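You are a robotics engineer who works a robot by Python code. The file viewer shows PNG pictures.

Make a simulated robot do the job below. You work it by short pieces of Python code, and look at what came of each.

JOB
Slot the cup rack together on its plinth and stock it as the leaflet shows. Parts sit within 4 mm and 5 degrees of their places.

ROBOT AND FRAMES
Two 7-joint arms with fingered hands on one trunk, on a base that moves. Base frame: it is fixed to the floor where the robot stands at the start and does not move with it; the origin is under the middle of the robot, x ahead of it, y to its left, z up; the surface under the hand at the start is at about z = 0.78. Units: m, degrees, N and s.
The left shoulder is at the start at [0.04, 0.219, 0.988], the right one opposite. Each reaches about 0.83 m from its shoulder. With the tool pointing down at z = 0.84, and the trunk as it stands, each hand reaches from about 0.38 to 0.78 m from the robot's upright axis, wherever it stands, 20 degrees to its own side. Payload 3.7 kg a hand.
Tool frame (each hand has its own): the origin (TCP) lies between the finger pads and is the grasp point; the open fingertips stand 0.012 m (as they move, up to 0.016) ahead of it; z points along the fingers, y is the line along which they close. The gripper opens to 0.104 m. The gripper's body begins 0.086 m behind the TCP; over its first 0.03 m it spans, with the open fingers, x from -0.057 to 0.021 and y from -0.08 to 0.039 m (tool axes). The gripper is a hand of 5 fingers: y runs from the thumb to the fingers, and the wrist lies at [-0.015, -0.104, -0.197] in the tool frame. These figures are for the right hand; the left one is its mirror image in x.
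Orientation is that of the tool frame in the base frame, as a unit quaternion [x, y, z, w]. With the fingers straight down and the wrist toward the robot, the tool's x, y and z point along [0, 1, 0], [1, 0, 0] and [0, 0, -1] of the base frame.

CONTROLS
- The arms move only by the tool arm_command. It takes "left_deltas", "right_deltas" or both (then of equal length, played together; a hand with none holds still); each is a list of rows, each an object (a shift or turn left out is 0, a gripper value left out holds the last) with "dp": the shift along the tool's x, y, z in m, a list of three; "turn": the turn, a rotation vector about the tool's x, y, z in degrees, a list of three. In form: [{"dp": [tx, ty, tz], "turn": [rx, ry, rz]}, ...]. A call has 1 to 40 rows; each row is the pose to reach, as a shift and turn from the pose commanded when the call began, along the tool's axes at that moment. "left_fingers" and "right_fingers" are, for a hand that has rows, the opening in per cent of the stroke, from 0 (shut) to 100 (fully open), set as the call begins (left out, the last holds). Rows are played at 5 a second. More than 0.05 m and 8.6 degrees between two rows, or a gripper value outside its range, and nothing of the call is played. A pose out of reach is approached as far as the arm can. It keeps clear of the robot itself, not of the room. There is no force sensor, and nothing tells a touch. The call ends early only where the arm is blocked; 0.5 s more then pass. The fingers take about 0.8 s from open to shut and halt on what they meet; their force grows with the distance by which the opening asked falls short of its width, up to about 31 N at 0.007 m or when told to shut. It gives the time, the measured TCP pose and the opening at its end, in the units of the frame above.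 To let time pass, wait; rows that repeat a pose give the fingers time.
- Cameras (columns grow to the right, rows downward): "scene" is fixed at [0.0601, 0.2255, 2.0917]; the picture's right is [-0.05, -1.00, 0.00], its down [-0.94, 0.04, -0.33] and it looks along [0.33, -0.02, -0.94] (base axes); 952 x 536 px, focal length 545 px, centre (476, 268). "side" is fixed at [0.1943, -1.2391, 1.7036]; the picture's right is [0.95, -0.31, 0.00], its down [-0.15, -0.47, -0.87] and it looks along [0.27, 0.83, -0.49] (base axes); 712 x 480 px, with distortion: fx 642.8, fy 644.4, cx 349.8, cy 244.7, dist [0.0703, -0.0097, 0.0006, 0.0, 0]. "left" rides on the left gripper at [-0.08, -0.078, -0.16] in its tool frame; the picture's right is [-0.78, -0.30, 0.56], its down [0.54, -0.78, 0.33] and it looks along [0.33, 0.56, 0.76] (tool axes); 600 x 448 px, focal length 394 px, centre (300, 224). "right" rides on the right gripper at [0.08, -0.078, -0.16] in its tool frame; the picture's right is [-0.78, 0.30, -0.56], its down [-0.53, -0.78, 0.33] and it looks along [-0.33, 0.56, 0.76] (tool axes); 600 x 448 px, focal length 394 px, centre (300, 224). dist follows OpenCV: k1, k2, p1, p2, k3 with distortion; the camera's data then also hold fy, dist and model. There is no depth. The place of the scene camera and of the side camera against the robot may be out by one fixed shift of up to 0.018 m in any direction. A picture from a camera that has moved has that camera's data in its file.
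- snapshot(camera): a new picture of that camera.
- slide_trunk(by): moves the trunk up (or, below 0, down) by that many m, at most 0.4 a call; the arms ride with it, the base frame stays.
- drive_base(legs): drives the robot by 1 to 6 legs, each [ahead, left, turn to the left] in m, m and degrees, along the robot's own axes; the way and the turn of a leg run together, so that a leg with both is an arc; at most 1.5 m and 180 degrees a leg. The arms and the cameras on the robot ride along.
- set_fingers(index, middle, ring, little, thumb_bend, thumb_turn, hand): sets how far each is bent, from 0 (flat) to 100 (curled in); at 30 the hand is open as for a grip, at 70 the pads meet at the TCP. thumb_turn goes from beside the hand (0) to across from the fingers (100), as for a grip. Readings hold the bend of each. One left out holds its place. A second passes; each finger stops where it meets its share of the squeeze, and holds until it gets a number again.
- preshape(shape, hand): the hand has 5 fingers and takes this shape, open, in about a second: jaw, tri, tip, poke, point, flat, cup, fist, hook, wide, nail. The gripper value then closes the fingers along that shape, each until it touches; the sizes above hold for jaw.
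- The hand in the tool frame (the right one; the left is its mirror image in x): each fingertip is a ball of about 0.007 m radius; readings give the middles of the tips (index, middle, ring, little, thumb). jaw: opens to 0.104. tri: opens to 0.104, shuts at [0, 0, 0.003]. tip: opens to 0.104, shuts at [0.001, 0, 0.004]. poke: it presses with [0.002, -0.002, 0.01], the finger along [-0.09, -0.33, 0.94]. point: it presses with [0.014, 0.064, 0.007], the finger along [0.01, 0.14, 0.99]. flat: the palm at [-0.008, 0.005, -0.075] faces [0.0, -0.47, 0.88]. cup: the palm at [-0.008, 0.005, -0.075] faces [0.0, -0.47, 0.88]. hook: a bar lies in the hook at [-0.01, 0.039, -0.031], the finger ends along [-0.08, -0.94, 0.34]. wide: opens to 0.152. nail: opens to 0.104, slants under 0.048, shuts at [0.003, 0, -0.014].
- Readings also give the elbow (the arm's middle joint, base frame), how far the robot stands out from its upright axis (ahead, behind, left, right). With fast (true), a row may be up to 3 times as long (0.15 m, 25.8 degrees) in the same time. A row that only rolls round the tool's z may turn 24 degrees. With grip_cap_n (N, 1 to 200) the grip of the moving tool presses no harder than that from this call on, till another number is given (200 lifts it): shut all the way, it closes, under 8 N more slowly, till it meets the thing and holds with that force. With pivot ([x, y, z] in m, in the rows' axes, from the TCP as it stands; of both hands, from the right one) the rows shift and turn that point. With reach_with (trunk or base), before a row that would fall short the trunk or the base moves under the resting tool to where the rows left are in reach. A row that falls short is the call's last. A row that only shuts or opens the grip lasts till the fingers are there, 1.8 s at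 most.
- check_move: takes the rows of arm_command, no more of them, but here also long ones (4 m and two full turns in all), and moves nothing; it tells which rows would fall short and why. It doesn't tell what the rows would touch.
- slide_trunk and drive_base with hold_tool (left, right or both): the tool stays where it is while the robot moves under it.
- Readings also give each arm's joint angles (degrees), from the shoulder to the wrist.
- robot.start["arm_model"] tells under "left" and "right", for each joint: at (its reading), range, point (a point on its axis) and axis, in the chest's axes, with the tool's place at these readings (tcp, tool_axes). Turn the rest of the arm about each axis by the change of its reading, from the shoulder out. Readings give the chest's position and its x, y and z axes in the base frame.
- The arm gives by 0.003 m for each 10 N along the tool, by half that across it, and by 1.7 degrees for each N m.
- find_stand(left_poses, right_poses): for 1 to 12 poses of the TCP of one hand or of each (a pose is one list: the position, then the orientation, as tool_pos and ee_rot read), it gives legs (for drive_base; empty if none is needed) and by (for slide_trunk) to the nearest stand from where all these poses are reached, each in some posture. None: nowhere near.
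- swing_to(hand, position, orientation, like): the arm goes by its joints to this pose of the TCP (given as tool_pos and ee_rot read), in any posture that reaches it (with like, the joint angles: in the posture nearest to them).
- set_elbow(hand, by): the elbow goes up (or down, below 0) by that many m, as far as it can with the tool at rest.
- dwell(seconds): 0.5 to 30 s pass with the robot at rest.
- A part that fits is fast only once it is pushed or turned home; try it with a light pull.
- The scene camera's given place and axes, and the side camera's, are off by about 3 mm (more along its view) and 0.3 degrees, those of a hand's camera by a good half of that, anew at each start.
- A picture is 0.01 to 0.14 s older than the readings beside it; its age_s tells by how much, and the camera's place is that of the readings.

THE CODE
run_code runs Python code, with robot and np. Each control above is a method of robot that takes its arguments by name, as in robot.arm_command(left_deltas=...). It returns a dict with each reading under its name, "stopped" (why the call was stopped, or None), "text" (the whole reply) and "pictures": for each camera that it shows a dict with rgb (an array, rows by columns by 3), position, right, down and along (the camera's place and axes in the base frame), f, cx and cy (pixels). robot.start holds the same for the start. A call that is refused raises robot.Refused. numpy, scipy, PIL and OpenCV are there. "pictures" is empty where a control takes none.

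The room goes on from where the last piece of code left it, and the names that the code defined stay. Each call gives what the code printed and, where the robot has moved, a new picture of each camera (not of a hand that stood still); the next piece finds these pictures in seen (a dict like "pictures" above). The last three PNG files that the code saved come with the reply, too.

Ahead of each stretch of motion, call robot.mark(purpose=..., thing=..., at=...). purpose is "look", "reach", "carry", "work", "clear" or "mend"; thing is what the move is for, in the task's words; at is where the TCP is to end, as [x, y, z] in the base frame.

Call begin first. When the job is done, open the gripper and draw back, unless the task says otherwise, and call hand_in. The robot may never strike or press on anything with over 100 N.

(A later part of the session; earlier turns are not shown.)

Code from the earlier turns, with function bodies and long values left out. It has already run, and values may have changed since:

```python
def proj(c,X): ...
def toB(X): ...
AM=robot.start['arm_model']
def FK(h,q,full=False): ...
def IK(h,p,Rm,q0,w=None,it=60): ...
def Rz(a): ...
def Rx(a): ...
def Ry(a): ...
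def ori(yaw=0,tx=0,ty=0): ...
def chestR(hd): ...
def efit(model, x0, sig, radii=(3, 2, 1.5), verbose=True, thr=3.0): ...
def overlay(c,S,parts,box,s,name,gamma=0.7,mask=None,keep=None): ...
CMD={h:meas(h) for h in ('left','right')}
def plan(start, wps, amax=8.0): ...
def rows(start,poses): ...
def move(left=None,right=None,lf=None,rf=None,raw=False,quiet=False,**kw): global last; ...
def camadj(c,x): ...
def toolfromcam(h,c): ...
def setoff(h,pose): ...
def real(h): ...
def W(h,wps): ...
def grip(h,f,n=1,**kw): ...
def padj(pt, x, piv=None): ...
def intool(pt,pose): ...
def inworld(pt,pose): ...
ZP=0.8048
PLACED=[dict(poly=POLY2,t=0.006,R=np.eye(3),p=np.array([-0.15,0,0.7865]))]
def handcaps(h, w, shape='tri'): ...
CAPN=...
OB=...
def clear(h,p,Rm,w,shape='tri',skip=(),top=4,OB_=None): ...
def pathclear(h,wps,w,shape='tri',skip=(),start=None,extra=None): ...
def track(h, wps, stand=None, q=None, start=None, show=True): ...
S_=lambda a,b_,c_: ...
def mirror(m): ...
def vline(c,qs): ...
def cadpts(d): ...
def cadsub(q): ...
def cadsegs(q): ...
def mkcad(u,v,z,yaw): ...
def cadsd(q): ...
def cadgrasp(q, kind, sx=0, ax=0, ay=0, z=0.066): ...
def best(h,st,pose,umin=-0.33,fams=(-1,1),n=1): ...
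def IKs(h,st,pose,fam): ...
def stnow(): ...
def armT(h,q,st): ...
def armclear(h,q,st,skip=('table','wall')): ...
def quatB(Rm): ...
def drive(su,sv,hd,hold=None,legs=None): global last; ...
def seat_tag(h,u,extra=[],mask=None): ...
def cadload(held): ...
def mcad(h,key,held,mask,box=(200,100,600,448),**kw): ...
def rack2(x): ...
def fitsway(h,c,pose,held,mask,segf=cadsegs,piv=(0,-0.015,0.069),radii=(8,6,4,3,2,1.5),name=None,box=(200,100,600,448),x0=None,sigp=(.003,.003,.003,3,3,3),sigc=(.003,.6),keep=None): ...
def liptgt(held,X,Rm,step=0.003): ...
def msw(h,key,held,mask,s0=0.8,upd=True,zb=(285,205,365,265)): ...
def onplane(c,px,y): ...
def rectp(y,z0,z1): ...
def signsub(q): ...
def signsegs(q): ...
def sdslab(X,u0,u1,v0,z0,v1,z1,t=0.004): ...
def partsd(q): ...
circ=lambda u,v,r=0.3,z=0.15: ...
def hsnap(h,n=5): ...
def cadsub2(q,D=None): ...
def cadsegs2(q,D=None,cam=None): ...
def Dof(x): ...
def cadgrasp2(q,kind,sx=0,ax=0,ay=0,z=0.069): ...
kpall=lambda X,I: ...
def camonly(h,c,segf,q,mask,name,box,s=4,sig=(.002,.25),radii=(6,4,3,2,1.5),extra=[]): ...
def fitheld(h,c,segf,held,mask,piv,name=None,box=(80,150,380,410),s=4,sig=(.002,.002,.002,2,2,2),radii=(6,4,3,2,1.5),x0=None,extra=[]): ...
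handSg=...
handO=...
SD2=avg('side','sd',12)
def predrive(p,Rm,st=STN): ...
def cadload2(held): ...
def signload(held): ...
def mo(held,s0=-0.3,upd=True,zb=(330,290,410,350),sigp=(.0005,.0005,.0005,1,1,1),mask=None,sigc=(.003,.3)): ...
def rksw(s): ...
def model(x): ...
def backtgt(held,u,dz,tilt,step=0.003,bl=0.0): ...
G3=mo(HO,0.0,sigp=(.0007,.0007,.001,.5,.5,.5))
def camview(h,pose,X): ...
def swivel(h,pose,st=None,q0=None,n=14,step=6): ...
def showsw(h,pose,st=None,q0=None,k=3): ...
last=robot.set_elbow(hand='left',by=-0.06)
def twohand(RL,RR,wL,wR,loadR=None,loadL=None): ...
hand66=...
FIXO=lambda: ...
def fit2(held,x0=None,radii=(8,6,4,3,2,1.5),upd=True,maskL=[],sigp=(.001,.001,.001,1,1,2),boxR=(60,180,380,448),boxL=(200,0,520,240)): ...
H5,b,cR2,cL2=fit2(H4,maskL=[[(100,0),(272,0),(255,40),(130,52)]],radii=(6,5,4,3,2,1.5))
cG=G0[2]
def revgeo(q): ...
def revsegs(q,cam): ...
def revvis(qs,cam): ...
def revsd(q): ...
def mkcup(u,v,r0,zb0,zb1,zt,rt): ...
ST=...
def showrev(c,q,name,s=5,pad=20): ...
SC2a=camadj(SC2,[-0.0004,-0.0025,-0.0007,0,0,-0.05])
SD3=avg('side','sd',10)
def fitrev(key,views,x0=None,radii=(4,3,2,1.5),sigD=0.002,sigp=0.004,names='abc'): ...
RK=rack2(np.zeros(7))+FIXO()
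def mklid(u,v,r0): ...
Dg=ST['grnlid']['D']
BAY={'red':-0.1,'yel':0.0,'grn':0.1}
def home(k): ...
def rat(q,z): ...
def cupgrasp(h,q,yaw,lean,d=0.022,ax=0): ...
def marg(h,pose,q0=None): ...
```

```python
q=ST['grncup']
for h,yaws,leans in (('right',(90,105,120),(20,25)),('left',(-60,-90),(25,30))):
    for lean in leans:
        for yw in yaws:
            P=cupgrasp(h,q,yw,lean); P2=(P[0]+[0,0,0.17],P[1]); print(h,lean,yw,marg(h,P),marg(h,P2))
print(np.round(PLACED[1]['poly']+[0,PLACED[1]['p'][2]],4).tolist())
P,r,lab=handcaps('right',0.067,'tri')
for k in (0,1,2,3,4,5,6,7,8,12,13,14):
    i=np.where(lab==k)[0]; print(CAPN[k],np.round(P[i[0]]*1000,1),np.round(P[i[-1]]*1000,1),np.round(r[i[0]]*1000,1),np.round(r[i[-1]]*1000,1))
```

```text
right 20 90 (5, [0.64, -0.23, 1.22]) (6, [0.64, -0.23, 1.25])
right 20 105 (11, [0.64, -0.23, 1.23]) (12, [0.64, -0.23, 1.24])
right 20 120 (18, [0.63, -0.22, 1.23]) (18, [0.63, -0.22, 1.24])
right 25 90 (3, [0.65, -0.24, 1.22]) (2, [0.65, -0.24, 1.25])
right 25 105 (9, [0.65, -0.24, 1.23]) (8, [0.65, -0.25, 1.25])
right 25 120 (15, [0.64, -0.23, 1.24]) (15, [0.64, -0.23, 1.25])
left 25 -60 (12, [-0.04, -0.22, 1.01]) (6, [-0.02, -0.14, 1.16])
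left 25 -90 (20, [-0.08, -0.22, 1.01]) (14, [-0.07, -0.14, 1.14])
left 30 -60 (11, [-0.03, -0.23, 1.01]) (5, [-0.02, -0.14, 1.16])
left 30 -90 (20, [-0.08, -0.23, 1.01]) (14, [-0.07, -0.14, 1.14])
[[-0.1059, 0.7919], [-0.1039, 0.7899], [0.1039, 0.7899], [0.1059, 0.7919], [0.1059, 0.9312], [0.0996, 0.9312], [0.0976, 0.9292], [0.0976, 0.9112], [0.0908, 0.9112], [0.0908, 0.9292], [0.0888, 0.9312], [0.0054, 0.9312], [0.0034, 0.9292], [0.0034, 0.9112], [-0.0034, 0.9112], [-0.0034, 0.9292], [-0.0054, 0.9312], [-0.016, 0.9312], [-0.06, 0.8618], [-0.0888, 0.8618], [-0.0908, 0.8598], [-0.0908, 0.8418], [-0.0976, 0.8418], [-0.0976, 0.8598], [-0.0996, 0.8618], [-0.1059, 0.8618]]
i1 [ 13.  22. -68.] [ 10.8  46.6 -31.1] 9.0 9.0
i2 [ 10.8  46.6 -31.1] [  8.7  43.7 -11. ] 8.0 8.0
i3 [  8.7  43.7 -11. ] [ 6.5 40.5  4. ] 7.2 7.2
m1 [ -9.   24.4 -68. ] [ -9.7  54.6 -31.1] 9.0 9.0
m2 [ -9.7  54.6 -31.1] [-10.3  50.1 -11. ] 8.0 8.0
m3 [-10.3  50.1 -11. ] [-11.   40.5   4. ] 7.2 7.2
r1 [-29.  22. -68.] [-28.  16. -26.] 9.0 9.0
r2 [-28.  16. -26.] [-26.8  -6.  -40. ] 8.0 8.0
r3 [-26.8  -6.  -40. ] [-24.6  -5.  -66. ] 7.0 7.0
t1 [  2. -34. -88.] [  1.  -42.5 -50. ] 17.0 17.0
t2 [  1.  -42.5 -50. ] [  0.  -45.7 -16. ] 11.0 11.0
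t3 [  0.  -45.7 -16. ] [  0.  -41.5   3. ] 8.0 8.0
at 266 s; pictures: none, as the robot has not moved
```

```python
OBL={'rack':OB['rack'],'tags':OB['tags'],'sign':OB['sign'],'blue':OB['blue'],'orange':OB['orange']}
for k in ('redcup','yelcup','grncup'): OBL[k]=revsd(home(k))
def lidgrasp(h,q,yaw,lean,dx=0,dz=-0.002,ax=0):
    Rm=Rz(yaw)@Ry(lean if h=='left' else -lean)@Rx(ax)@ori(0)
    return q['p']+q['R']@[0,0,q['D']['zt']+dz]-Rm@[dx,0,0.0035],Rm
for k in ('grnlid','yellid','redlid'):
    q=home(k); w=2*q['D']['rd1']+0.005
    for h in ('right','left'):
        print(k,h)
        for lean in (0,10,20):
            row=[]
            for yw in range(-135,136,15):
                P=lidgrasp(h,q,yw,lean); c_=clear(h,*P,w,OB_=OBL,top=1)[0]; row.append('%d:%d%s'%(yw,round(c_[0]),c_[2]))
            print('  ',lean,' '.join(row))
```

```text
grnlid right
   0 -135:-2t1 -120:-5t2 -105:-9t2 -90:-6i2 -75:-6i1 -60:-11m2 -45:-8m1 -30:-12i1 -15:-11i2 0:-11i1 15:-10m1 30:-11m1 45:-11m1 60:-11l1 75:-11m2 90:-11l1 105:-9t2 120:-5t2 135:-10wrist
   10 -135:-8t1 -120:-13cam -105:-14cam -90:-7i2 -75:-5m3 -60:-11m2 -45:-11i1 -30:-12m1 -15:-11i2 0:-11i1 15:-11m1 30:-10m3 45:-8i1 60:-9m1 75:-10m2 90:-8m3 105:-7t2 120:-7t2 135:-4t1
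   20 -135:-20wrist -120:-10t1 -105:-16cam -90:-21cam -75:-5m2 -60:-9m1 -45:-12i1 -30:-10i2 -15:-12i1 0:-11i1 15:-10m1 30:-12m1 45:-8i2 60:-10m1 75:-10m2 90:-7m3 105:-6t3 120:-9t2 135:-5t2
grnlid left
   0 -135:-10wrist -120:-5t2 -105:-9t2 -90:-11l1 -75:-11m2 -60:-11l1 -45:-11m1 -30:-11m1 -15:-10m1 0:-11i1 15:-11i2 30:-12i1 45:-8m1 60:-11m2 75:-6i1 90:-6i2 105:-9t2 120:-5t2 135:-2t1
   10 -135:-4t1 -120:-7t2 -105:-7t2 -90:-8m3 -75:-10m2 -60:-9m1 -45:-8i1 -30:-10m3 -15:-11m1 0:-11i1 15:-11i2 30:-12m1 45:-11i1 60:-11m2 75:-5m3 90:-7i2 105:-9t2 120:-4t2 135:-15cam
   20 -135:-5t2 -120:-9t2 -105:-6t3 -90:-7m3 -75:-10m2 -60:-10m1 -45:-8i2 -30:-12m1 -15:-10m1 0:-11i1 15:-12i1 30:-10i2 45:-12i1 60:-9m1 75:-5m2 90:-10i1 105:-8t2 120:-10t1 135:-20wrist
yellid right
   0 -135:-2t1 -120:-2t2 -105:-6t2 -90:-3i2 -75:-3i1 -60:-9m2 -45:-7m1 -30:-10i1 -15:-12i1 0:-11m1 15:-12m1 30:-11m2 45:-10m1 60:-11l1 75:-10l1 90:-11l1 105:-6t2 120:-2t2 135:-4l1
   10 -135:-21cam -120:-21cam -105:-14cam -90:-4i2 -75:-2m3 -60:-9m2 -45:-9i1 -30:-11i1 -15:-11i2 0:-11i1 15:-10m1 30:-11m2 45:-6i1 60:-7m1 75:-8m2 90:-6m3 105:-5t2 120:-4t2 135:-2t1
   20 -135:-15cam -120:-10cam -105:-16cam -90:-12cam -75:-4m2 -60:-7i1 -45:-11i1 -30:-12i1 -15:-11i2 0:-11m1 15:-10m2 30:-10m1 45:-7i2 60:-9m1 75:-8m2 90:-4m3 105:-4t2 120:-6t2 135:-4t2
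yellid left
   0 -135:-4l1 -120:-2t2 -105:-6t2 -90:-11l1 -75:-10l1 -60:-11l1 -45:-10m1 -30:-11m2 -15:-12m1 0:-11m1 15:-12i1 30:-10i1 45:-7m1 60:-9m2 75:-3i1 90:-3i2 105:-6t2 120:-2t2 135:-2t1
   10 -135:-2t1 -120:-4t2 -105:-5t2 -90:-6m3 -75:-8m2 -60:-7m1 -45:-6i1 -30:-11m2 -15:-10m1 0:-11i1 15:-11i2 30:-11i1 45:-9i1 60:-9m2 75:-2m3 90:-4i2 105:-14cam 120:-21cam 135:-21cam
   20 -135:-4t2 -120:-6t2 -105:-4t2 -90:-4m3 -75:-8m2 -60:-9m1 -45:-7i2 -30:-10m1 -15:-10m2 0:-11m1 15:-11i2 30:-12i1 45:-11i1 60:-7i1 75:-12cam 90:-12cam 105:-16cam 120:-10cam 135:-15cam
redlid right
   0 -135:0t1 -120:0t2 -105:-3t2 -90:0i2 -75:-1i1 -60:-7m2 -45:-5m1 -30:-8i1 -15:-12m1 0:-11m2 15:-10m2 30:-11m2 45:-9l1 60:-11l1 75:-10l1 90:-11l1 105:-6l2 120:-2l2 135:-4l1
   10 -135:-15cam -120:-1t1 -105:-3t2 -90:-3i1 -75:-2m2 -60:-7m1 -45:-7i1 -30:-11i1 -15:-11i1 0:-11m2 15:-11m2 30:-11m1 45:-4i1 60:-6l1 75:-6l1 90:-4m2 105:-2t2 120:-2t2 135:-1t1
   20 -135:-15cam -120:-9t1 -105:-3t1 -90:-5i1 -75:-3m2 -60:-7i1 -45:-11i1 -30:-11m1 -15:-12i1 0:-11m2 15:-11m2 30:-8m1 45:-5i1 60:-8m1 75:-6m2 90:-2m3 105:-2t2 120:-3t2 135:-1t2
redlid left
   0 -135:-4l1 -120:-2l2 -105:-6l2 -90:-11l1 -75:-10l1 -60:-11l1 -45:-9l1 -30:-11m2 -15:-10m2 0:-11m2 15:-12m1 30:-8i1 45:-5m1 60:-7m2 75:-1i1 90:0i2 105:-3t2 120:0t2 135:0t1
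   10 -135:-1t1 -120:-2t2 -105:-3t2 -90:-4m2 -75:-6l1 -60:-6l1 -45:-4m1 -30:-11m1 -15:-11m2 0:-11m2 15:-11i1 30:-11i1 45:-7i1 60:-7m1 75:-2m2 90:-3i1 105:-14cam 120:-13cam 135:-7t1
   20 -135:-1t2 -120:-3t2 -105:-2t2 -90:-2m3 -75:-6m2 -60:-7m1 -45:-5i2 -30:-8m1 -15:-11m2 0:-11m2 15:-12i1 30:-11m1 45:-11i1 60:-7i1 75:-3m2 90:-21cam 105:-16cam 120:-9t1 135:-13t1
at 266 s; pictures: none, as the robot has not moved
```

```python
import itertools
LG={}
for k,h in (('grnlid','right'),('yellid','right'),('yellid','left'),('redlid','left')):
    q=home(k); w=2*q['D']['rd1']+0.004; sg=1 if h=='right' else -1; res=[]
    for yw,lean,ax,dx in itertools.product((90,97,105,120,127,135,142,150),(0,5,10,14),(-3,0,3),(-0.002,0,0.002)):
        P=lidgrasp(h,q,sg*yw,lean,dx,-0.002,ax)
        cl_=[clear(h,P[0]+[0,0,dz],P[1],w,OB_=OBL,top=1)[0] for dz in (0,0.005)]
        res.append((cl_[1][0],cl_[0][0],sg*yw,lean,ax,dx,cl_[1][1:]))
    res.sort(reverse=True); print(k,h)
    for r_ in res[:3]+[r_ for r_ in res if abs(r_[2])<=105][:2]:
        print('  ',r_,marg(h,lidgrasp(h,q,r_[2],r_[3],r_[5],-0.002,r_[4])))
```

```text
grnlid right
   (1.8, 0.9, 135, 5, -3, 0, ('rack', 't2')) (48, [0.44, -0.07, 1.17])
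   (1.7, 0.3, 135, 10, -3, 0.002, ('rack', 't2')) (43, [0.45, -0.07, 1.18])
   (0.7, -2.2, 135, 5, 0, 0, ('grncup', 'wrist')) (49, [0.44, -0.07, 1.16])
   (-3.6, -5.6, 97, 14, -3, -0.002, ('rack', 'm3')) (29, [0.47, -0.07, 1.19])
   (-3.9, -4.8, 105, 10, -3, 0, ('rack', 't3')) (35, [0.47, -0.07, 1.2])
yellid right
   (3.8, 1.7, 135, 10, -3, 0.002, ('rack', 't2')) (37, [0.36, -0.06, 1.17])
   (3.4, 0.9, 135, 5, -3, 0, ('rack', 'l1')) (35, [0.34, -0.06, 1.15])
   (2.9, 1.9, 135, 5, -3, -0.002, ('rack', 't2')) (35, [0.35, -0.06, 1.16])
   (-0.2, -1.4, 97, 14, 0, -0.002, ('rack', 't3')) (36, [0.38, -0.05, 1.19])
   (-0.4, -2.0, 97, 10, 0, -0.002, ('rack', 'm3')) (38, [0.38, -0.05, 1.19])
yellid left
   (3.8, 1.7, -135, 10, -3, -0.002, ('rack', 't2')) (16, [-0.22, -0.24, 1.04])
   (3.4, 0.9, -135, 5, -3, 0, ('rack', 'l1')) (13, [-0.21, -0.23, 1.04])
   (2.9, 1.9, -135, 5, -3, 0.002, ('rack', 't2')) (13, [-0.22, -0.23, 1.04])
   (-0.2, -1.4, -97, 14, 0, 0.002, ('rack', 't3')) (37, [-0.26, -0.31, 1.01])
   (-0.4, -2.0, -97, 10, 0, 0.002, ('rack', 'm3')) (34, [-0.25, -0.3, 1.01])
redlid left
   (5.5, 2.9, -135, 10, -3, -0.002, ('rack', 't1')) (11, [-0.27, -0.27, 1.05])
   (4.9, 2.5, -135, 5, -3, 0.002, ('rack', 'l1')) (9, [-0.26, -0.26, 1.06])
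   (4.6, 2.6, -135, 10, -3, 0, ('rack', 't2')) (11, [-0.27, -0.27, 1.05])
   (2.9, 0.7, -105, 14, -3, 0.002, ('rack', 't2')) (30, [-0.3, -0.33, 1.03])
   (2.8, 1.0, -97, 14, 0, 0.002, ('rack', 'm3')) (34, [-0.3, -0.34, 1.03])
at 266 s; pictures: none, as the robot has not moved
```

```python
GR=cupgrasp('left',ST['redcup'],-45,30); GG=cupgrasp('right',ST['grncup'],118,28)
pr,Rr=real('right')
wr=[(pr+[0,0,0.045],Rr,0.02,0.015),((0.10,0.06,1.10),Rz(45)@Ry(-8)@ori(0),0.04,0.05),(GG[0]+[0,0,0.11],GG[1],0.04,0.03),(GG[0]+[0,0,0.06],GG[1],0.025,0)]
wl=[(GR[0]+[0,0,0.10],GR[1],0.03,0.02),(GR[0]+[0,0,0.055],GR[1],0.02,0)]
pathclear('right',wr,0.08); pathclear('left',wl+[(GR[0],GR[1],0.02,0)],0.0717)
track('right',wr+[(GG[0],GG[1],0.02,0)]); track('left',wl+[(GR[0],GR[1],0.02,0)])
RR=list(plan(CMD['right'],W('right',wr))); RL=[CMD['left']]*6+list(plan(CMD['left'],W('left',wl)))
print(len(RL),len(RR),twohand(RL,RR,0.07,0.08))
def check2(RL,RR):
    n=max(len(RL),len(RR)); RL=list(RL)+[RL[-1]]*(n-len(RL)); RR=list(RR)+[RR[-1]]*(n-len(RR))
    t=robot.check_move(left_deltas=rows(CMD['left'],RL),right_deltas=rows(CMD['right'],RR))['text']; print(t.split('\n')[0][:400]); return 'fall short' not in t
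check2(RL,RR+list(plan(RR[-1],W('right',[(GG[0],GG[1],0.02,0)]))))
```

```text
20 rows [(9.3, 'sign', 'r1', 0), (32.3, 'grncup', 'i3', 19), (102.5, 'rack', 't3', 0), (130.7, 'orange', 't3', 11), (162.3, 'blue', 't3', 0), (179.9, 'tags', 'i3', 19)]
10 rows [(8.5, 'redcup', 'r1', 9), (33.3, 'rack', 'i1', 9), (34.3, 'blue', 'i1', 9), (59.1, 'wall', 'wrist', 0), (85.0, 'yelcup', 'l1', 9), (91.7, 'sign', 'm1', 0)]
right q [ 60.  81. -79. 131. 101. -40. -81.] err 0.0 margin 10 elbow [ 0.65 -0.25  1.2 ] min u 0.3 min z 1.2
left q [ 40.  39. -33.  86.  51. -57. -43.] err 0.0 margin 27 elbow [-0.3  -0.31  1.05] min u -0.316 min z 1.053
13 20 [118. 133. 153. 174. 182. 190. 201. 219. 234. 252. 270. 282. 298. 312. 328. 347. 367. 386. 390. 392.]
every row is in reach
at 266 s; pictures: scene, side
```

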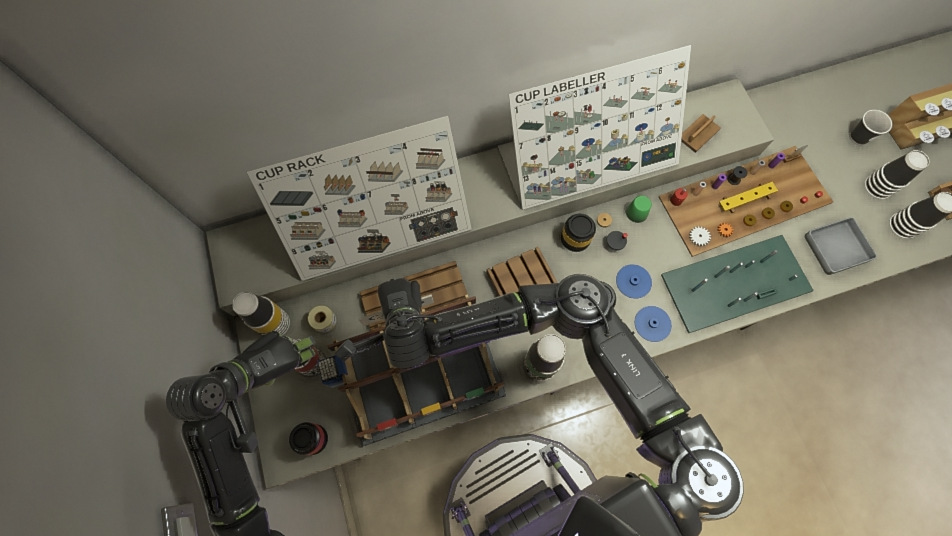

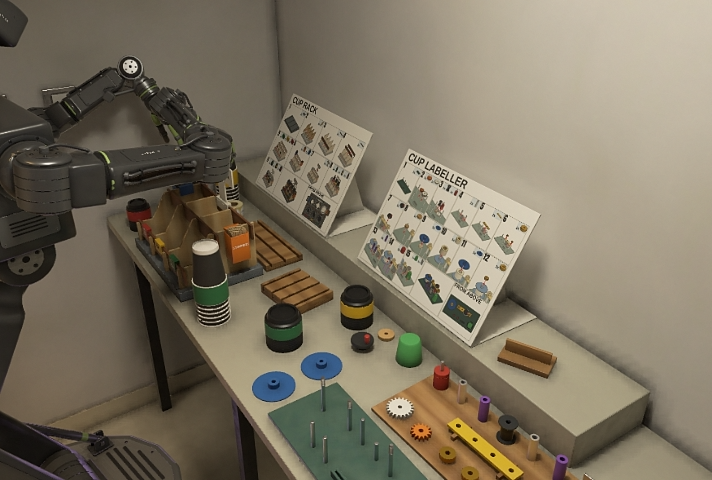

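```python
robot.mark(purpose='clear',thing='sign',at=list(map(float,toB(pr+[0,0,0.05]))))
grip('right',76,1)
hand76R=mirror([[(0,250),(150,135),(215,135),(270,150),(305,180),(322,215),(295,250),(240,262),(292,350),(335,362),(360,366),(370,390),(354,420),(260,428),(175,365),(140,448),(0,448)]])
_hs=handSg; handSg=hand76R
H6,b,cR2,cL2=fit2(H5,maskL=[[(100,0),(272,0),(255,40),(130,52)]],radii=(6,5,4,3,2,1.5),sigp=(.002,.002,.002,2,2,2)); handSg=_hs
SGP=b
```

```text
rows 1
t 268.6 stopped None
right p [0.0001 0.0917 1.0293] err mm [-0.8  0.6 -0.9] deg [ 0.02 -0.18  0.17] w 0.0794 bend [39.0, 40.0, 95.0, 96.0, 40.0, 99.0] q [ 82.   5. -82.  84.  40. -96.  88.] elb [ 0.3  -0.06  1.19]
n,med [(810, 0.21), (1015, 0.25)]
slip [-0.7 -0.4  3.4] [ 0.18  0.16 -0.18] sway -0.3 foot [-0.4 -0.6  1. ] rot [-0.08  0.16  0.  ]
off right [-0.5  3.  -2.8] [-0.64  0.17  0.15]
off left [-2.1 -1.   3.2] [-0.37  0.12  0.54]
at 269 s; pictures: scene, right, side, a.png, b.png
```

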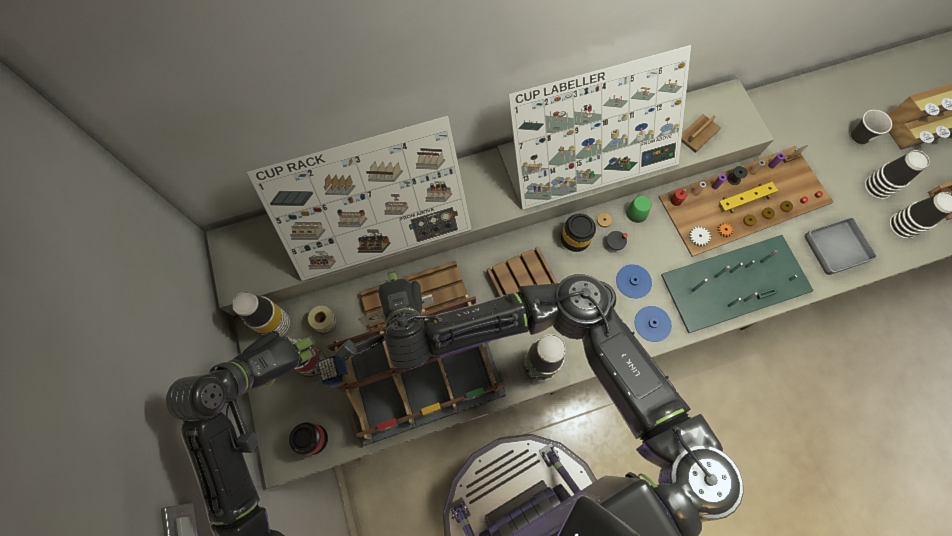

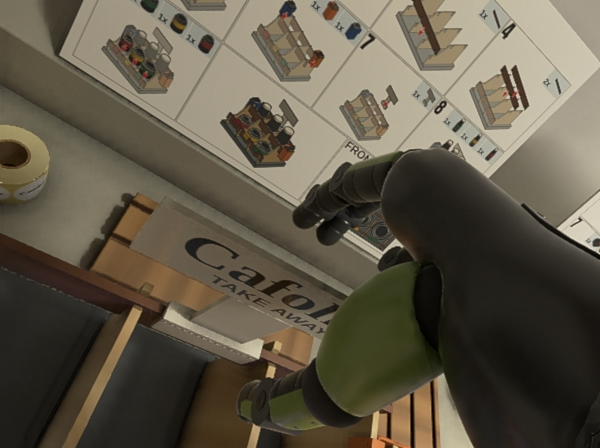

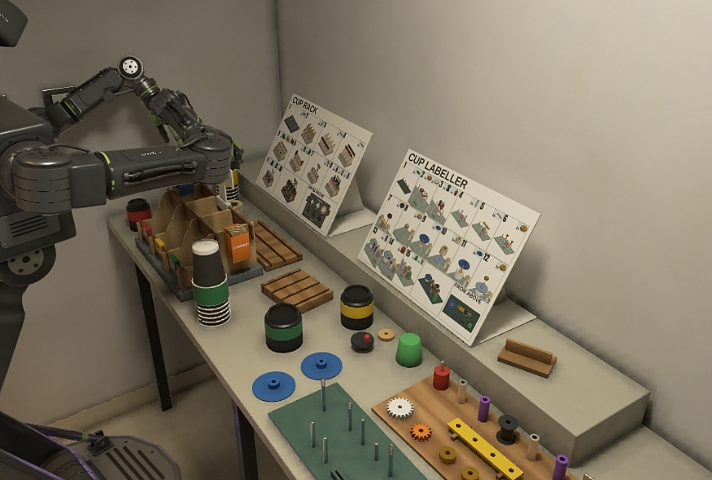

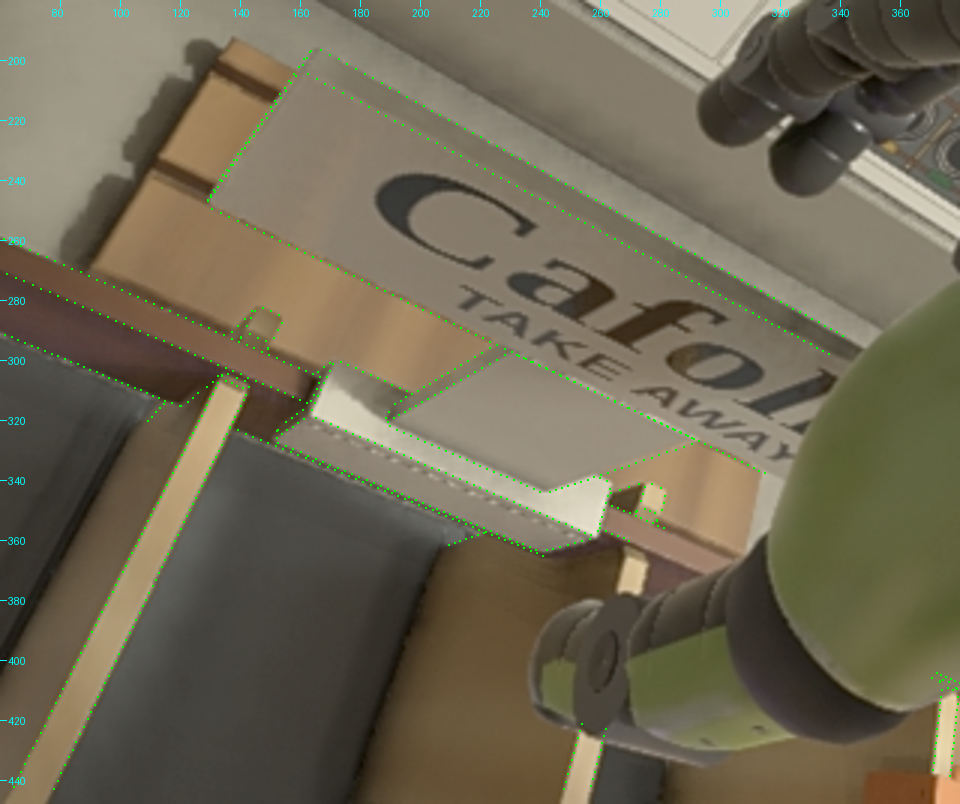

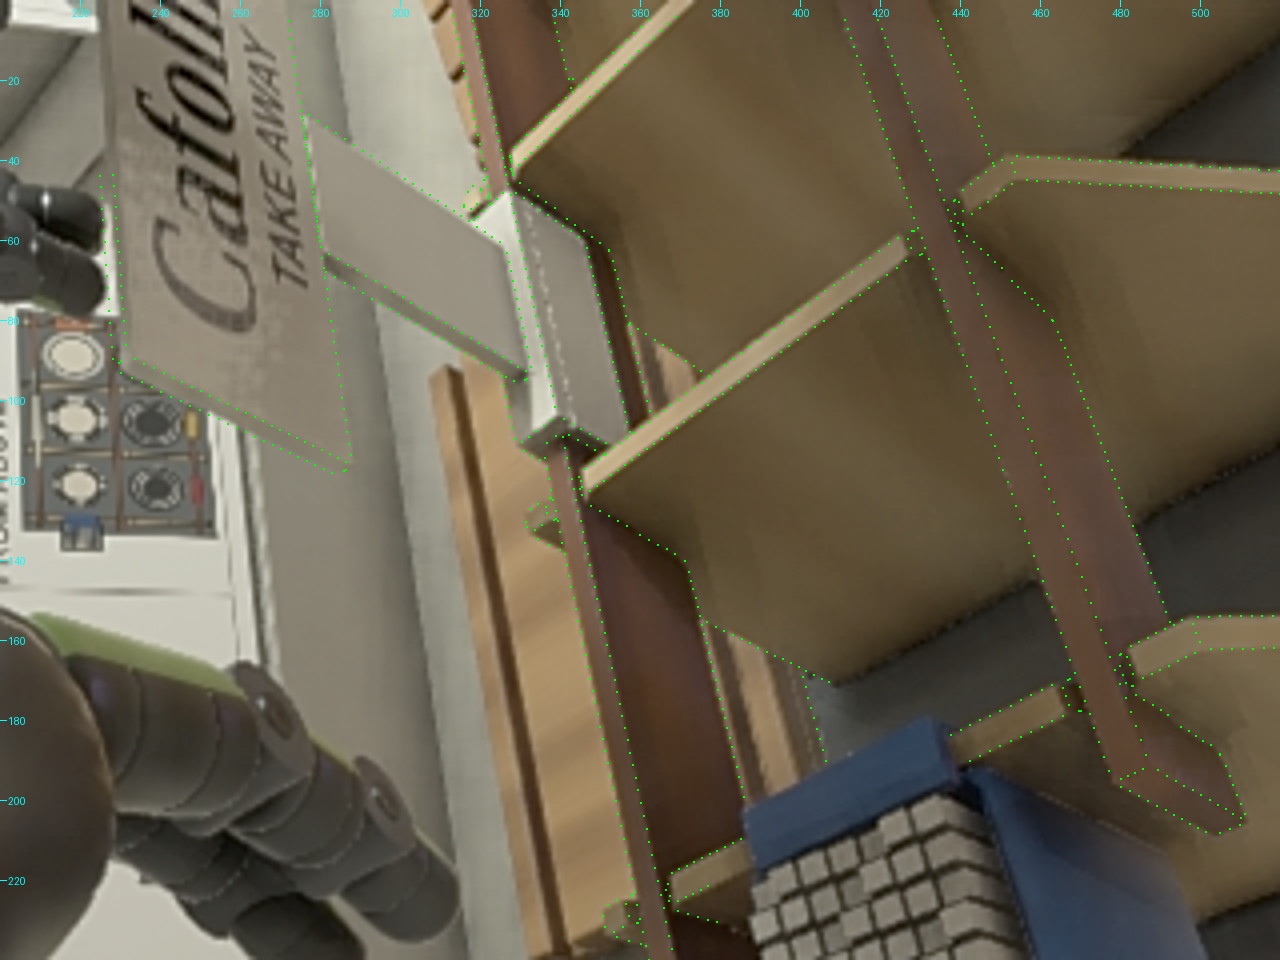

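```python
pr,Rr=real('right')
wr=[(pr+[0,0,0.05],Rr,0.02,0.015),((0.10,0.06,1.10),Rz(45)@Ry(-8)@ori(0),0.04,0.05),(GG[0]+[0,0,0.11],GG[1],0.04,0.03),(GG[0]+[0,0,0.06],GG[1],0.025,0)]
RR=list(plan(CMD['right'],W('right',wr))); RL=[CMD['left']]*8+list(plan(CMD['left'],W('left',wl)))
robot.mark(purpose='reach',thing='red and green cup stacks',at=list(map(float,toB(GR[0]))))
move(left=RL,right=RR,raw=True)
cl=hsnap('left'); cr=hsnap('right')
showrev(cl,ST['redcup'],'a.png'); showrev(cr,ST['grncup'],'b.png')
```

```text
rows 21
t 274.0 stopped None
left p [-0.2416  0.1093  0.9822] err mm [-2.7 -1.2 -1. ] deg [ 0.02 -0.37  0.18] w 0.0717 bend [43.0, 43.0, 95.0, 96.0, 42.0, 99.0] q [ 44.  41. -30.  90.  53. -64. -42.] elb [-0.31 -0.3   1.07]
right p [ 0.2758 -0.0765  1.0229] err mm [-0.4  0.7 -0.4] deg [-0.35 -0.03  0.24] w 0.0794 bend [39.0, 40.0, 95.0, 96.0, 40.0, 99.0] q [ 65.  83. -70. 135. 107. -48. -75.] elb [ 0.65 -0.26  1.22]
at 274 s; pictures: scene, right, left, side, a.png, b.png
```

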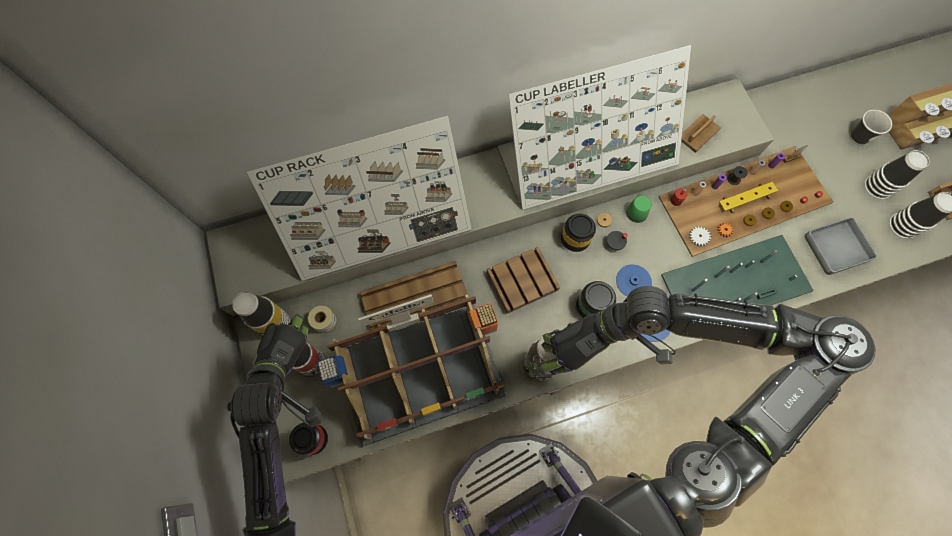

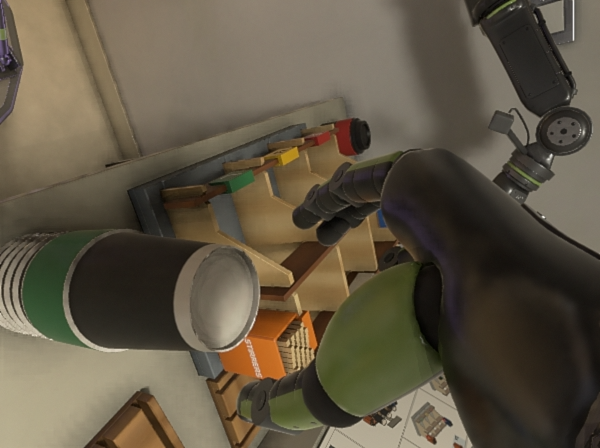

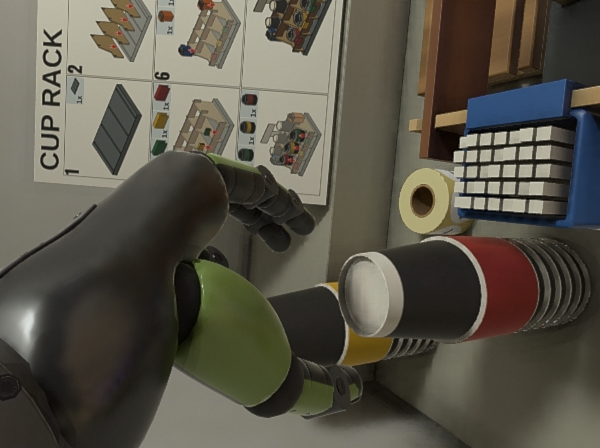

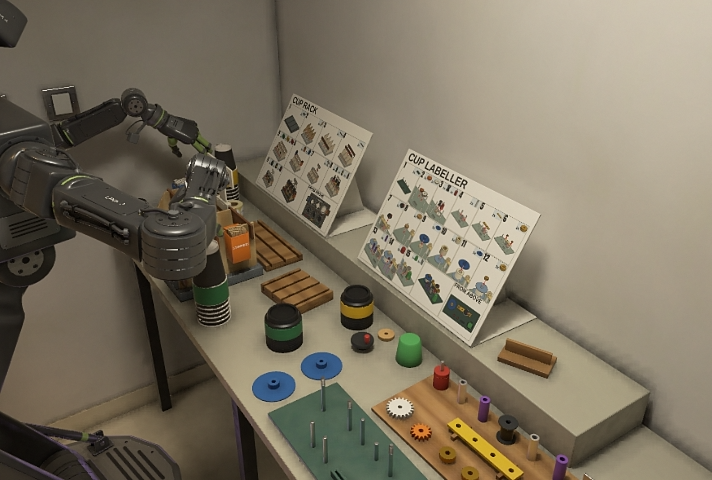

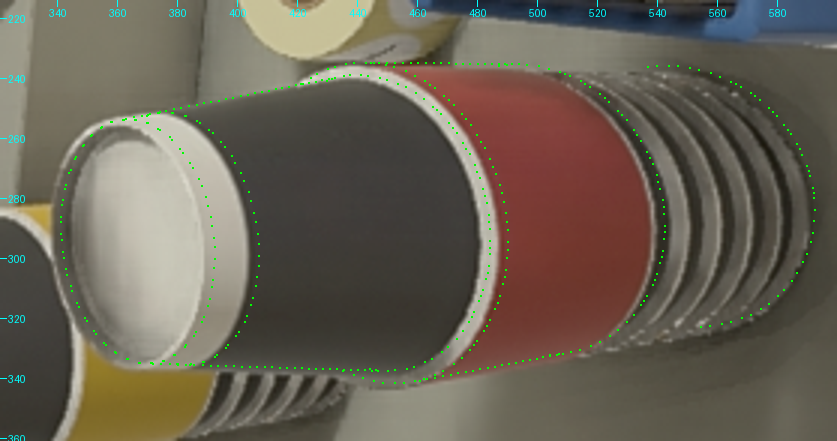

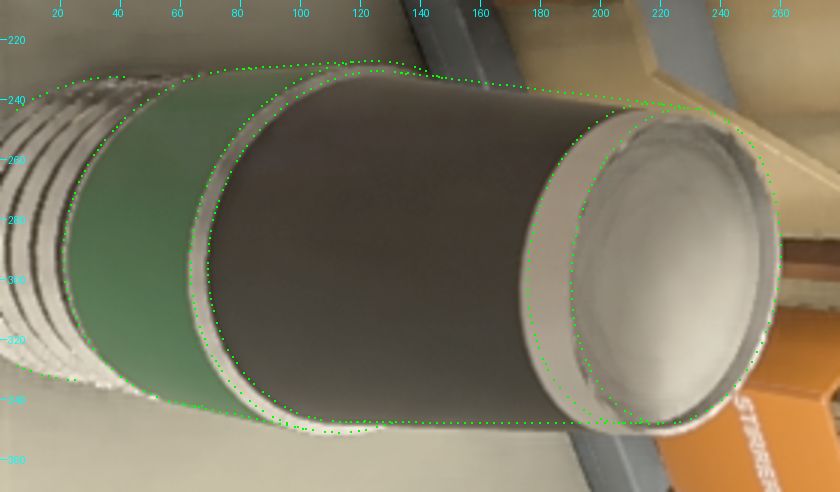

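```python
def camrev(h,c,key,mask,name,occ=None,sig=(.003,.15),radii=(6,4,3,2,1.5),x0=None):
    q=ST[key]
    def model(x):
        cc=camadj(c,x); return [(cc,revsegs(q,cc),RK if occ is None else occ,mask,revvis([q],cc))]
    x,sdv=efit(model,np.zeros(6) if x0 is None else x0,[sig[0]]*3+[sig[1]]*3,radii=radii); print(h,key,np.round(x[:3]*1000,1),np.round(x[3:],2),np.round(sdv[:3]*1000,1))
    m=model(x)[0]; tp=toolfromcam(h,m[0]); setoff(h,tp)
    if name: ovl(m,name)
    return intool(q,tp),m[0]
def ovl(m,name,pad=12,S=None):
    c=m[0]; P=np.array(proj(c,toB((m[1] if S is None else S).reshape(-1,3)))); box=(max(0,int(P[:,0].min()-pad)),max(0,int(P[:,1].min()-pad)),min(c['rgb'].shape[1],int(P[:,0].max()+pad)),min(c['rgb'].shape[0],int(P[:,1].max()+pad)))
    overlay(c,m[1],m[2],box,max(2,min(12,int(1000/max(box[2]-box[0],box[3]-box[1])))),name,keep=m[4],mask=m[3])
camrev('left',cl,'redcup',hand66,None); camrev('right',cr,'grncup',hand76R,None)
wl=[(GR[0]+[0,0,0.035],GR[1],0.018,0.01),(GR[0],GR[1],0.016,0)]; wr=[(GG[0]+[0,0,0.035],GG[1],0.018,0.01),(GG[0],GG[1],0.016,0)]
move(left=W('left',wl),right=W('right',wr))
cl=hsnap('left'); cr=hsnap('right')
HRC,_=camrev('left',cl,'redcup',hand66,'a.png'); HGC,_=camrev('right',cr,'grncup',hand76R,'b.png')
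for H in (HRC,HGC): print(np.round((H['p']+H['R']@[0,0,H['D']['zt']-0.022])*1000,1))
```

```text
n,med [(335, 0.25)]
left redcup [-0.5  0.5 -2.1] [-0.1  -0.38  0.01] [0.5 0.3 0.1]
off left [-2.  -0.7  0.5] [-0.47 -0.27  0.55]
n,med [(396, 0.22)]
right grncup [-2.  -1.8  1.7] [ 0.23 -0.44  0.02] [0.4 0.4 0.2]
off right [-1.8  1.6 -1.8] [-0.4  -0.27  0.16]
rows 4
t 275.2 stopped None
left p [-0.241   0.1096  0.9307] err mm [-1.9 -0.6 -0.1] deg [-0.01 -0.1   0.1 ] w 0.0717 bend [43.0, 43.0, 95.0, 96.0, 42.0, 99.0] q [ 39.  40. -32.  87.  51. -57. -44.] elb [-0.3  -0.31  1.05]
right p [ 0.2766 -0.0755  0.962 ] err mm [-0.8  0.3 -0.4] deg [0.05 0.02 0.24] w 0.0794 bend [39.0, 40.0, 95.0, 96.0, 40.0, 99.0] q [ 56.  82. -75. 132. 101. -40. -81.] elb [ 0.65 -0.26  1.2 ]
n,med [(333, 0.24)]
left redcup [ 0.7 -1.8  0.9] [0.13 0.04 0.  ] [0.4 0.3 0.1]
off left [-1.3 -2.3  1.9] [-0.33 -0.23  0.55]
n,med [(384, 0.19)]
right grncup [-0.6 -0.2 -0.6] [ 0.2  -0.21 -0.01] [0.3 0.4 0.1]
off right [-2.   1.8 -2.6] [-0.2  -0.49  0.16]
[0.7 0.6 5.5]
[-0.1 -0.1  2.7]
at 275 s; pictures: scene, right, left, side, a.png, b.png
```

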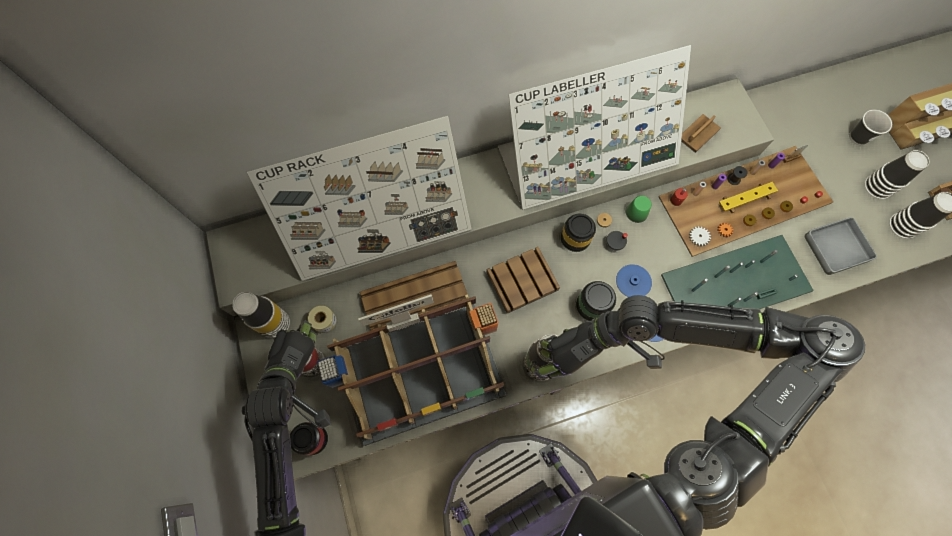

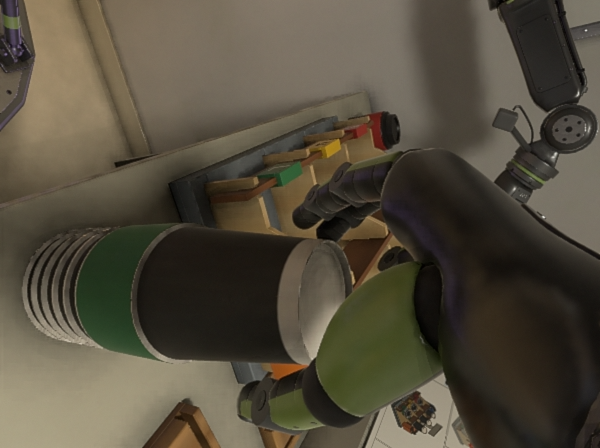

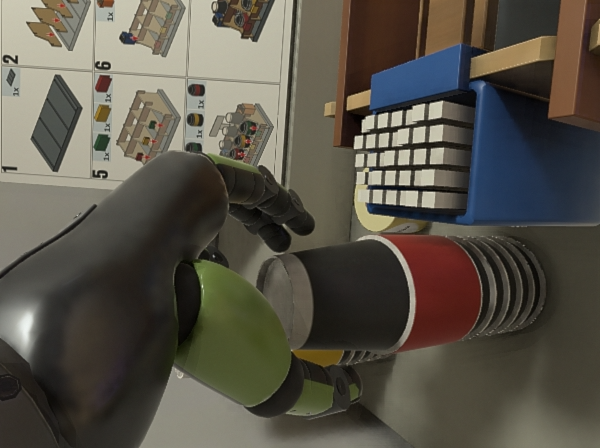

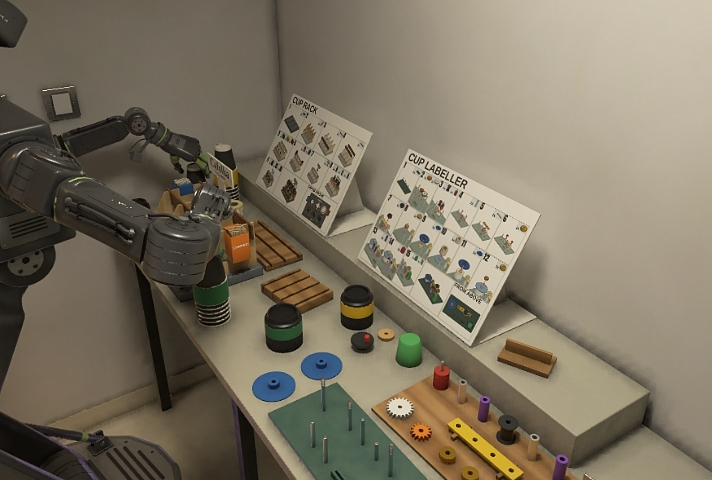

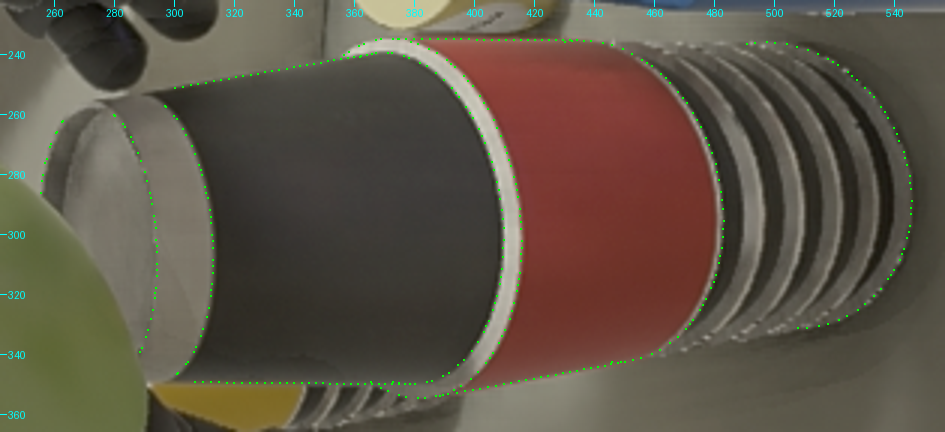

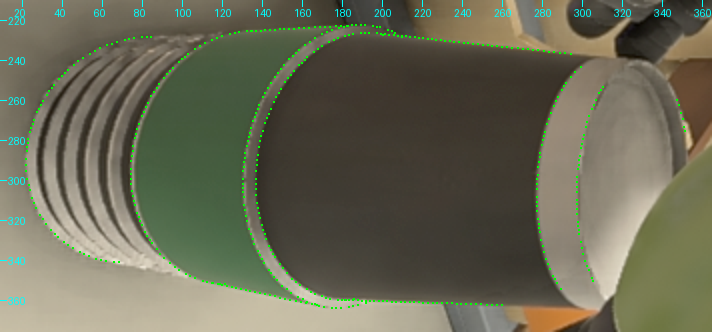

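```python
move(left=[CMD['left']],right=[CMD['right']],lf=0,rf=0,raw=True,grip_cap_n=10)
print(last['left_fingertips'],last['right_fingertips'])
def heldrev(h,c,held,mask,name,occ=[],sig=(.002,.002,.002,2,2,.01),radii=(6,4,3,2,1.5),x0=None):
    tp=toolfromcam(h,c); q0=inworld(held,tp); piv=(0,0,q0['D']['zt']-(0.022 if q0['kind']=='cup' else 0.003))
    def model(x):
        q=padj(q0,x,piv); return [(c,revsegs(q,c),occ,mask,revvis([q],c))]
    x,sdv=efit(model,np.zeros(6) if x0 is None else x0,list(sig),radii=radii); q=padj(q0,x,piv)
    print(h,'slip',np.round(x[:3]*1000,1),np.round(x[3:],2),'bottom',np.round(q['p'],4),'axis',np.round(np.degrees(q['R'][:2,2]),2))
    if name: ovl(model(x)[0],name)
    return intool(q,tp),q
handC=[[(0,448),(0,255),(165,146),(210,148),(275,172),(312,212),(322,240),(300,256),(262,262),(258,285),(292,340),(335,342),(360,356),(360,380),(346,400),(300,408),(262,418),(175,372),(140,448)]]
handCg=mirror([[(0,448),(0,255),(165,140),(215,140),(275,165),(312,200),(322,228),(295,250),(240,262),(292,345),(335,350),(362,360),(366,385),(350,410),(260,424),(175,372),(140,448)]])
cl=hsnap('left'); cr=hsnap('right')
HRC,_=heldrev('left',cl,HRC,handC,'a.png'); HGC,_=heldrev('right',cr,HGC,handCg,'b.png')
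```

```text
rows 1
t 276.7 stopped None
left p [-0.2407  0.1096  0.9312] err mm [-1.6 -0.7  0.4] deg [-0.01 -0.1   0.1 ] w 0.0475 bend [53.0, 54.0, 95.0, 96.0, 49.0, 100.0] q [ 39.  40. -32.  87.  51. -57. -44.] elb [-0.3  -0.31  1.05]
right p [ 0.277  -0.076   0.9636] err mm [-0.5 -0.2  1.2] deg [0.05 0.02 0.24] w 0.0568 bend [47.0, 48.0, 96.0, 97.0, 49.0, 100.0] q [ 56.  81. -75. 132. 101. -40. -81.] elb [ 0.65 -0.26  1.2 ]
[[-0.0091, 0.0294, 0.0048], [0.0093, 0.0277, 0.0037], [0.0251, -0.0064, -0.056], [0.0364, -0.0073, -0.0616], [0.0002, -0.0355, 0.0035]] [[0.0093, 0.0366, 0.0044], [-0.009, 0.0352, 0.0043], [-0.0249, -0.0068, -0.0568], [-0.0361, -0.0083, -0.0624], [-0.0002, -0.0362, 0.0032]]
n,med [(309, 0.22)]
left slip [-1.8 -2.4  0.4] [ 0.8  -0.54 -0.  ] bottom [-0.2427  0.1104  0.78  ] axis [-0.54 -0.8 ]
n,med [(366, 0.19)]
right slip [ 0.4  1.  -0.7] [-0.29  0.12  0.  ] bottom [ 0.275  -0.0727  0.7788] axis [0.12 0.29]
at 277 s; pictures: scene, right, left, side, a.png, b.png
```

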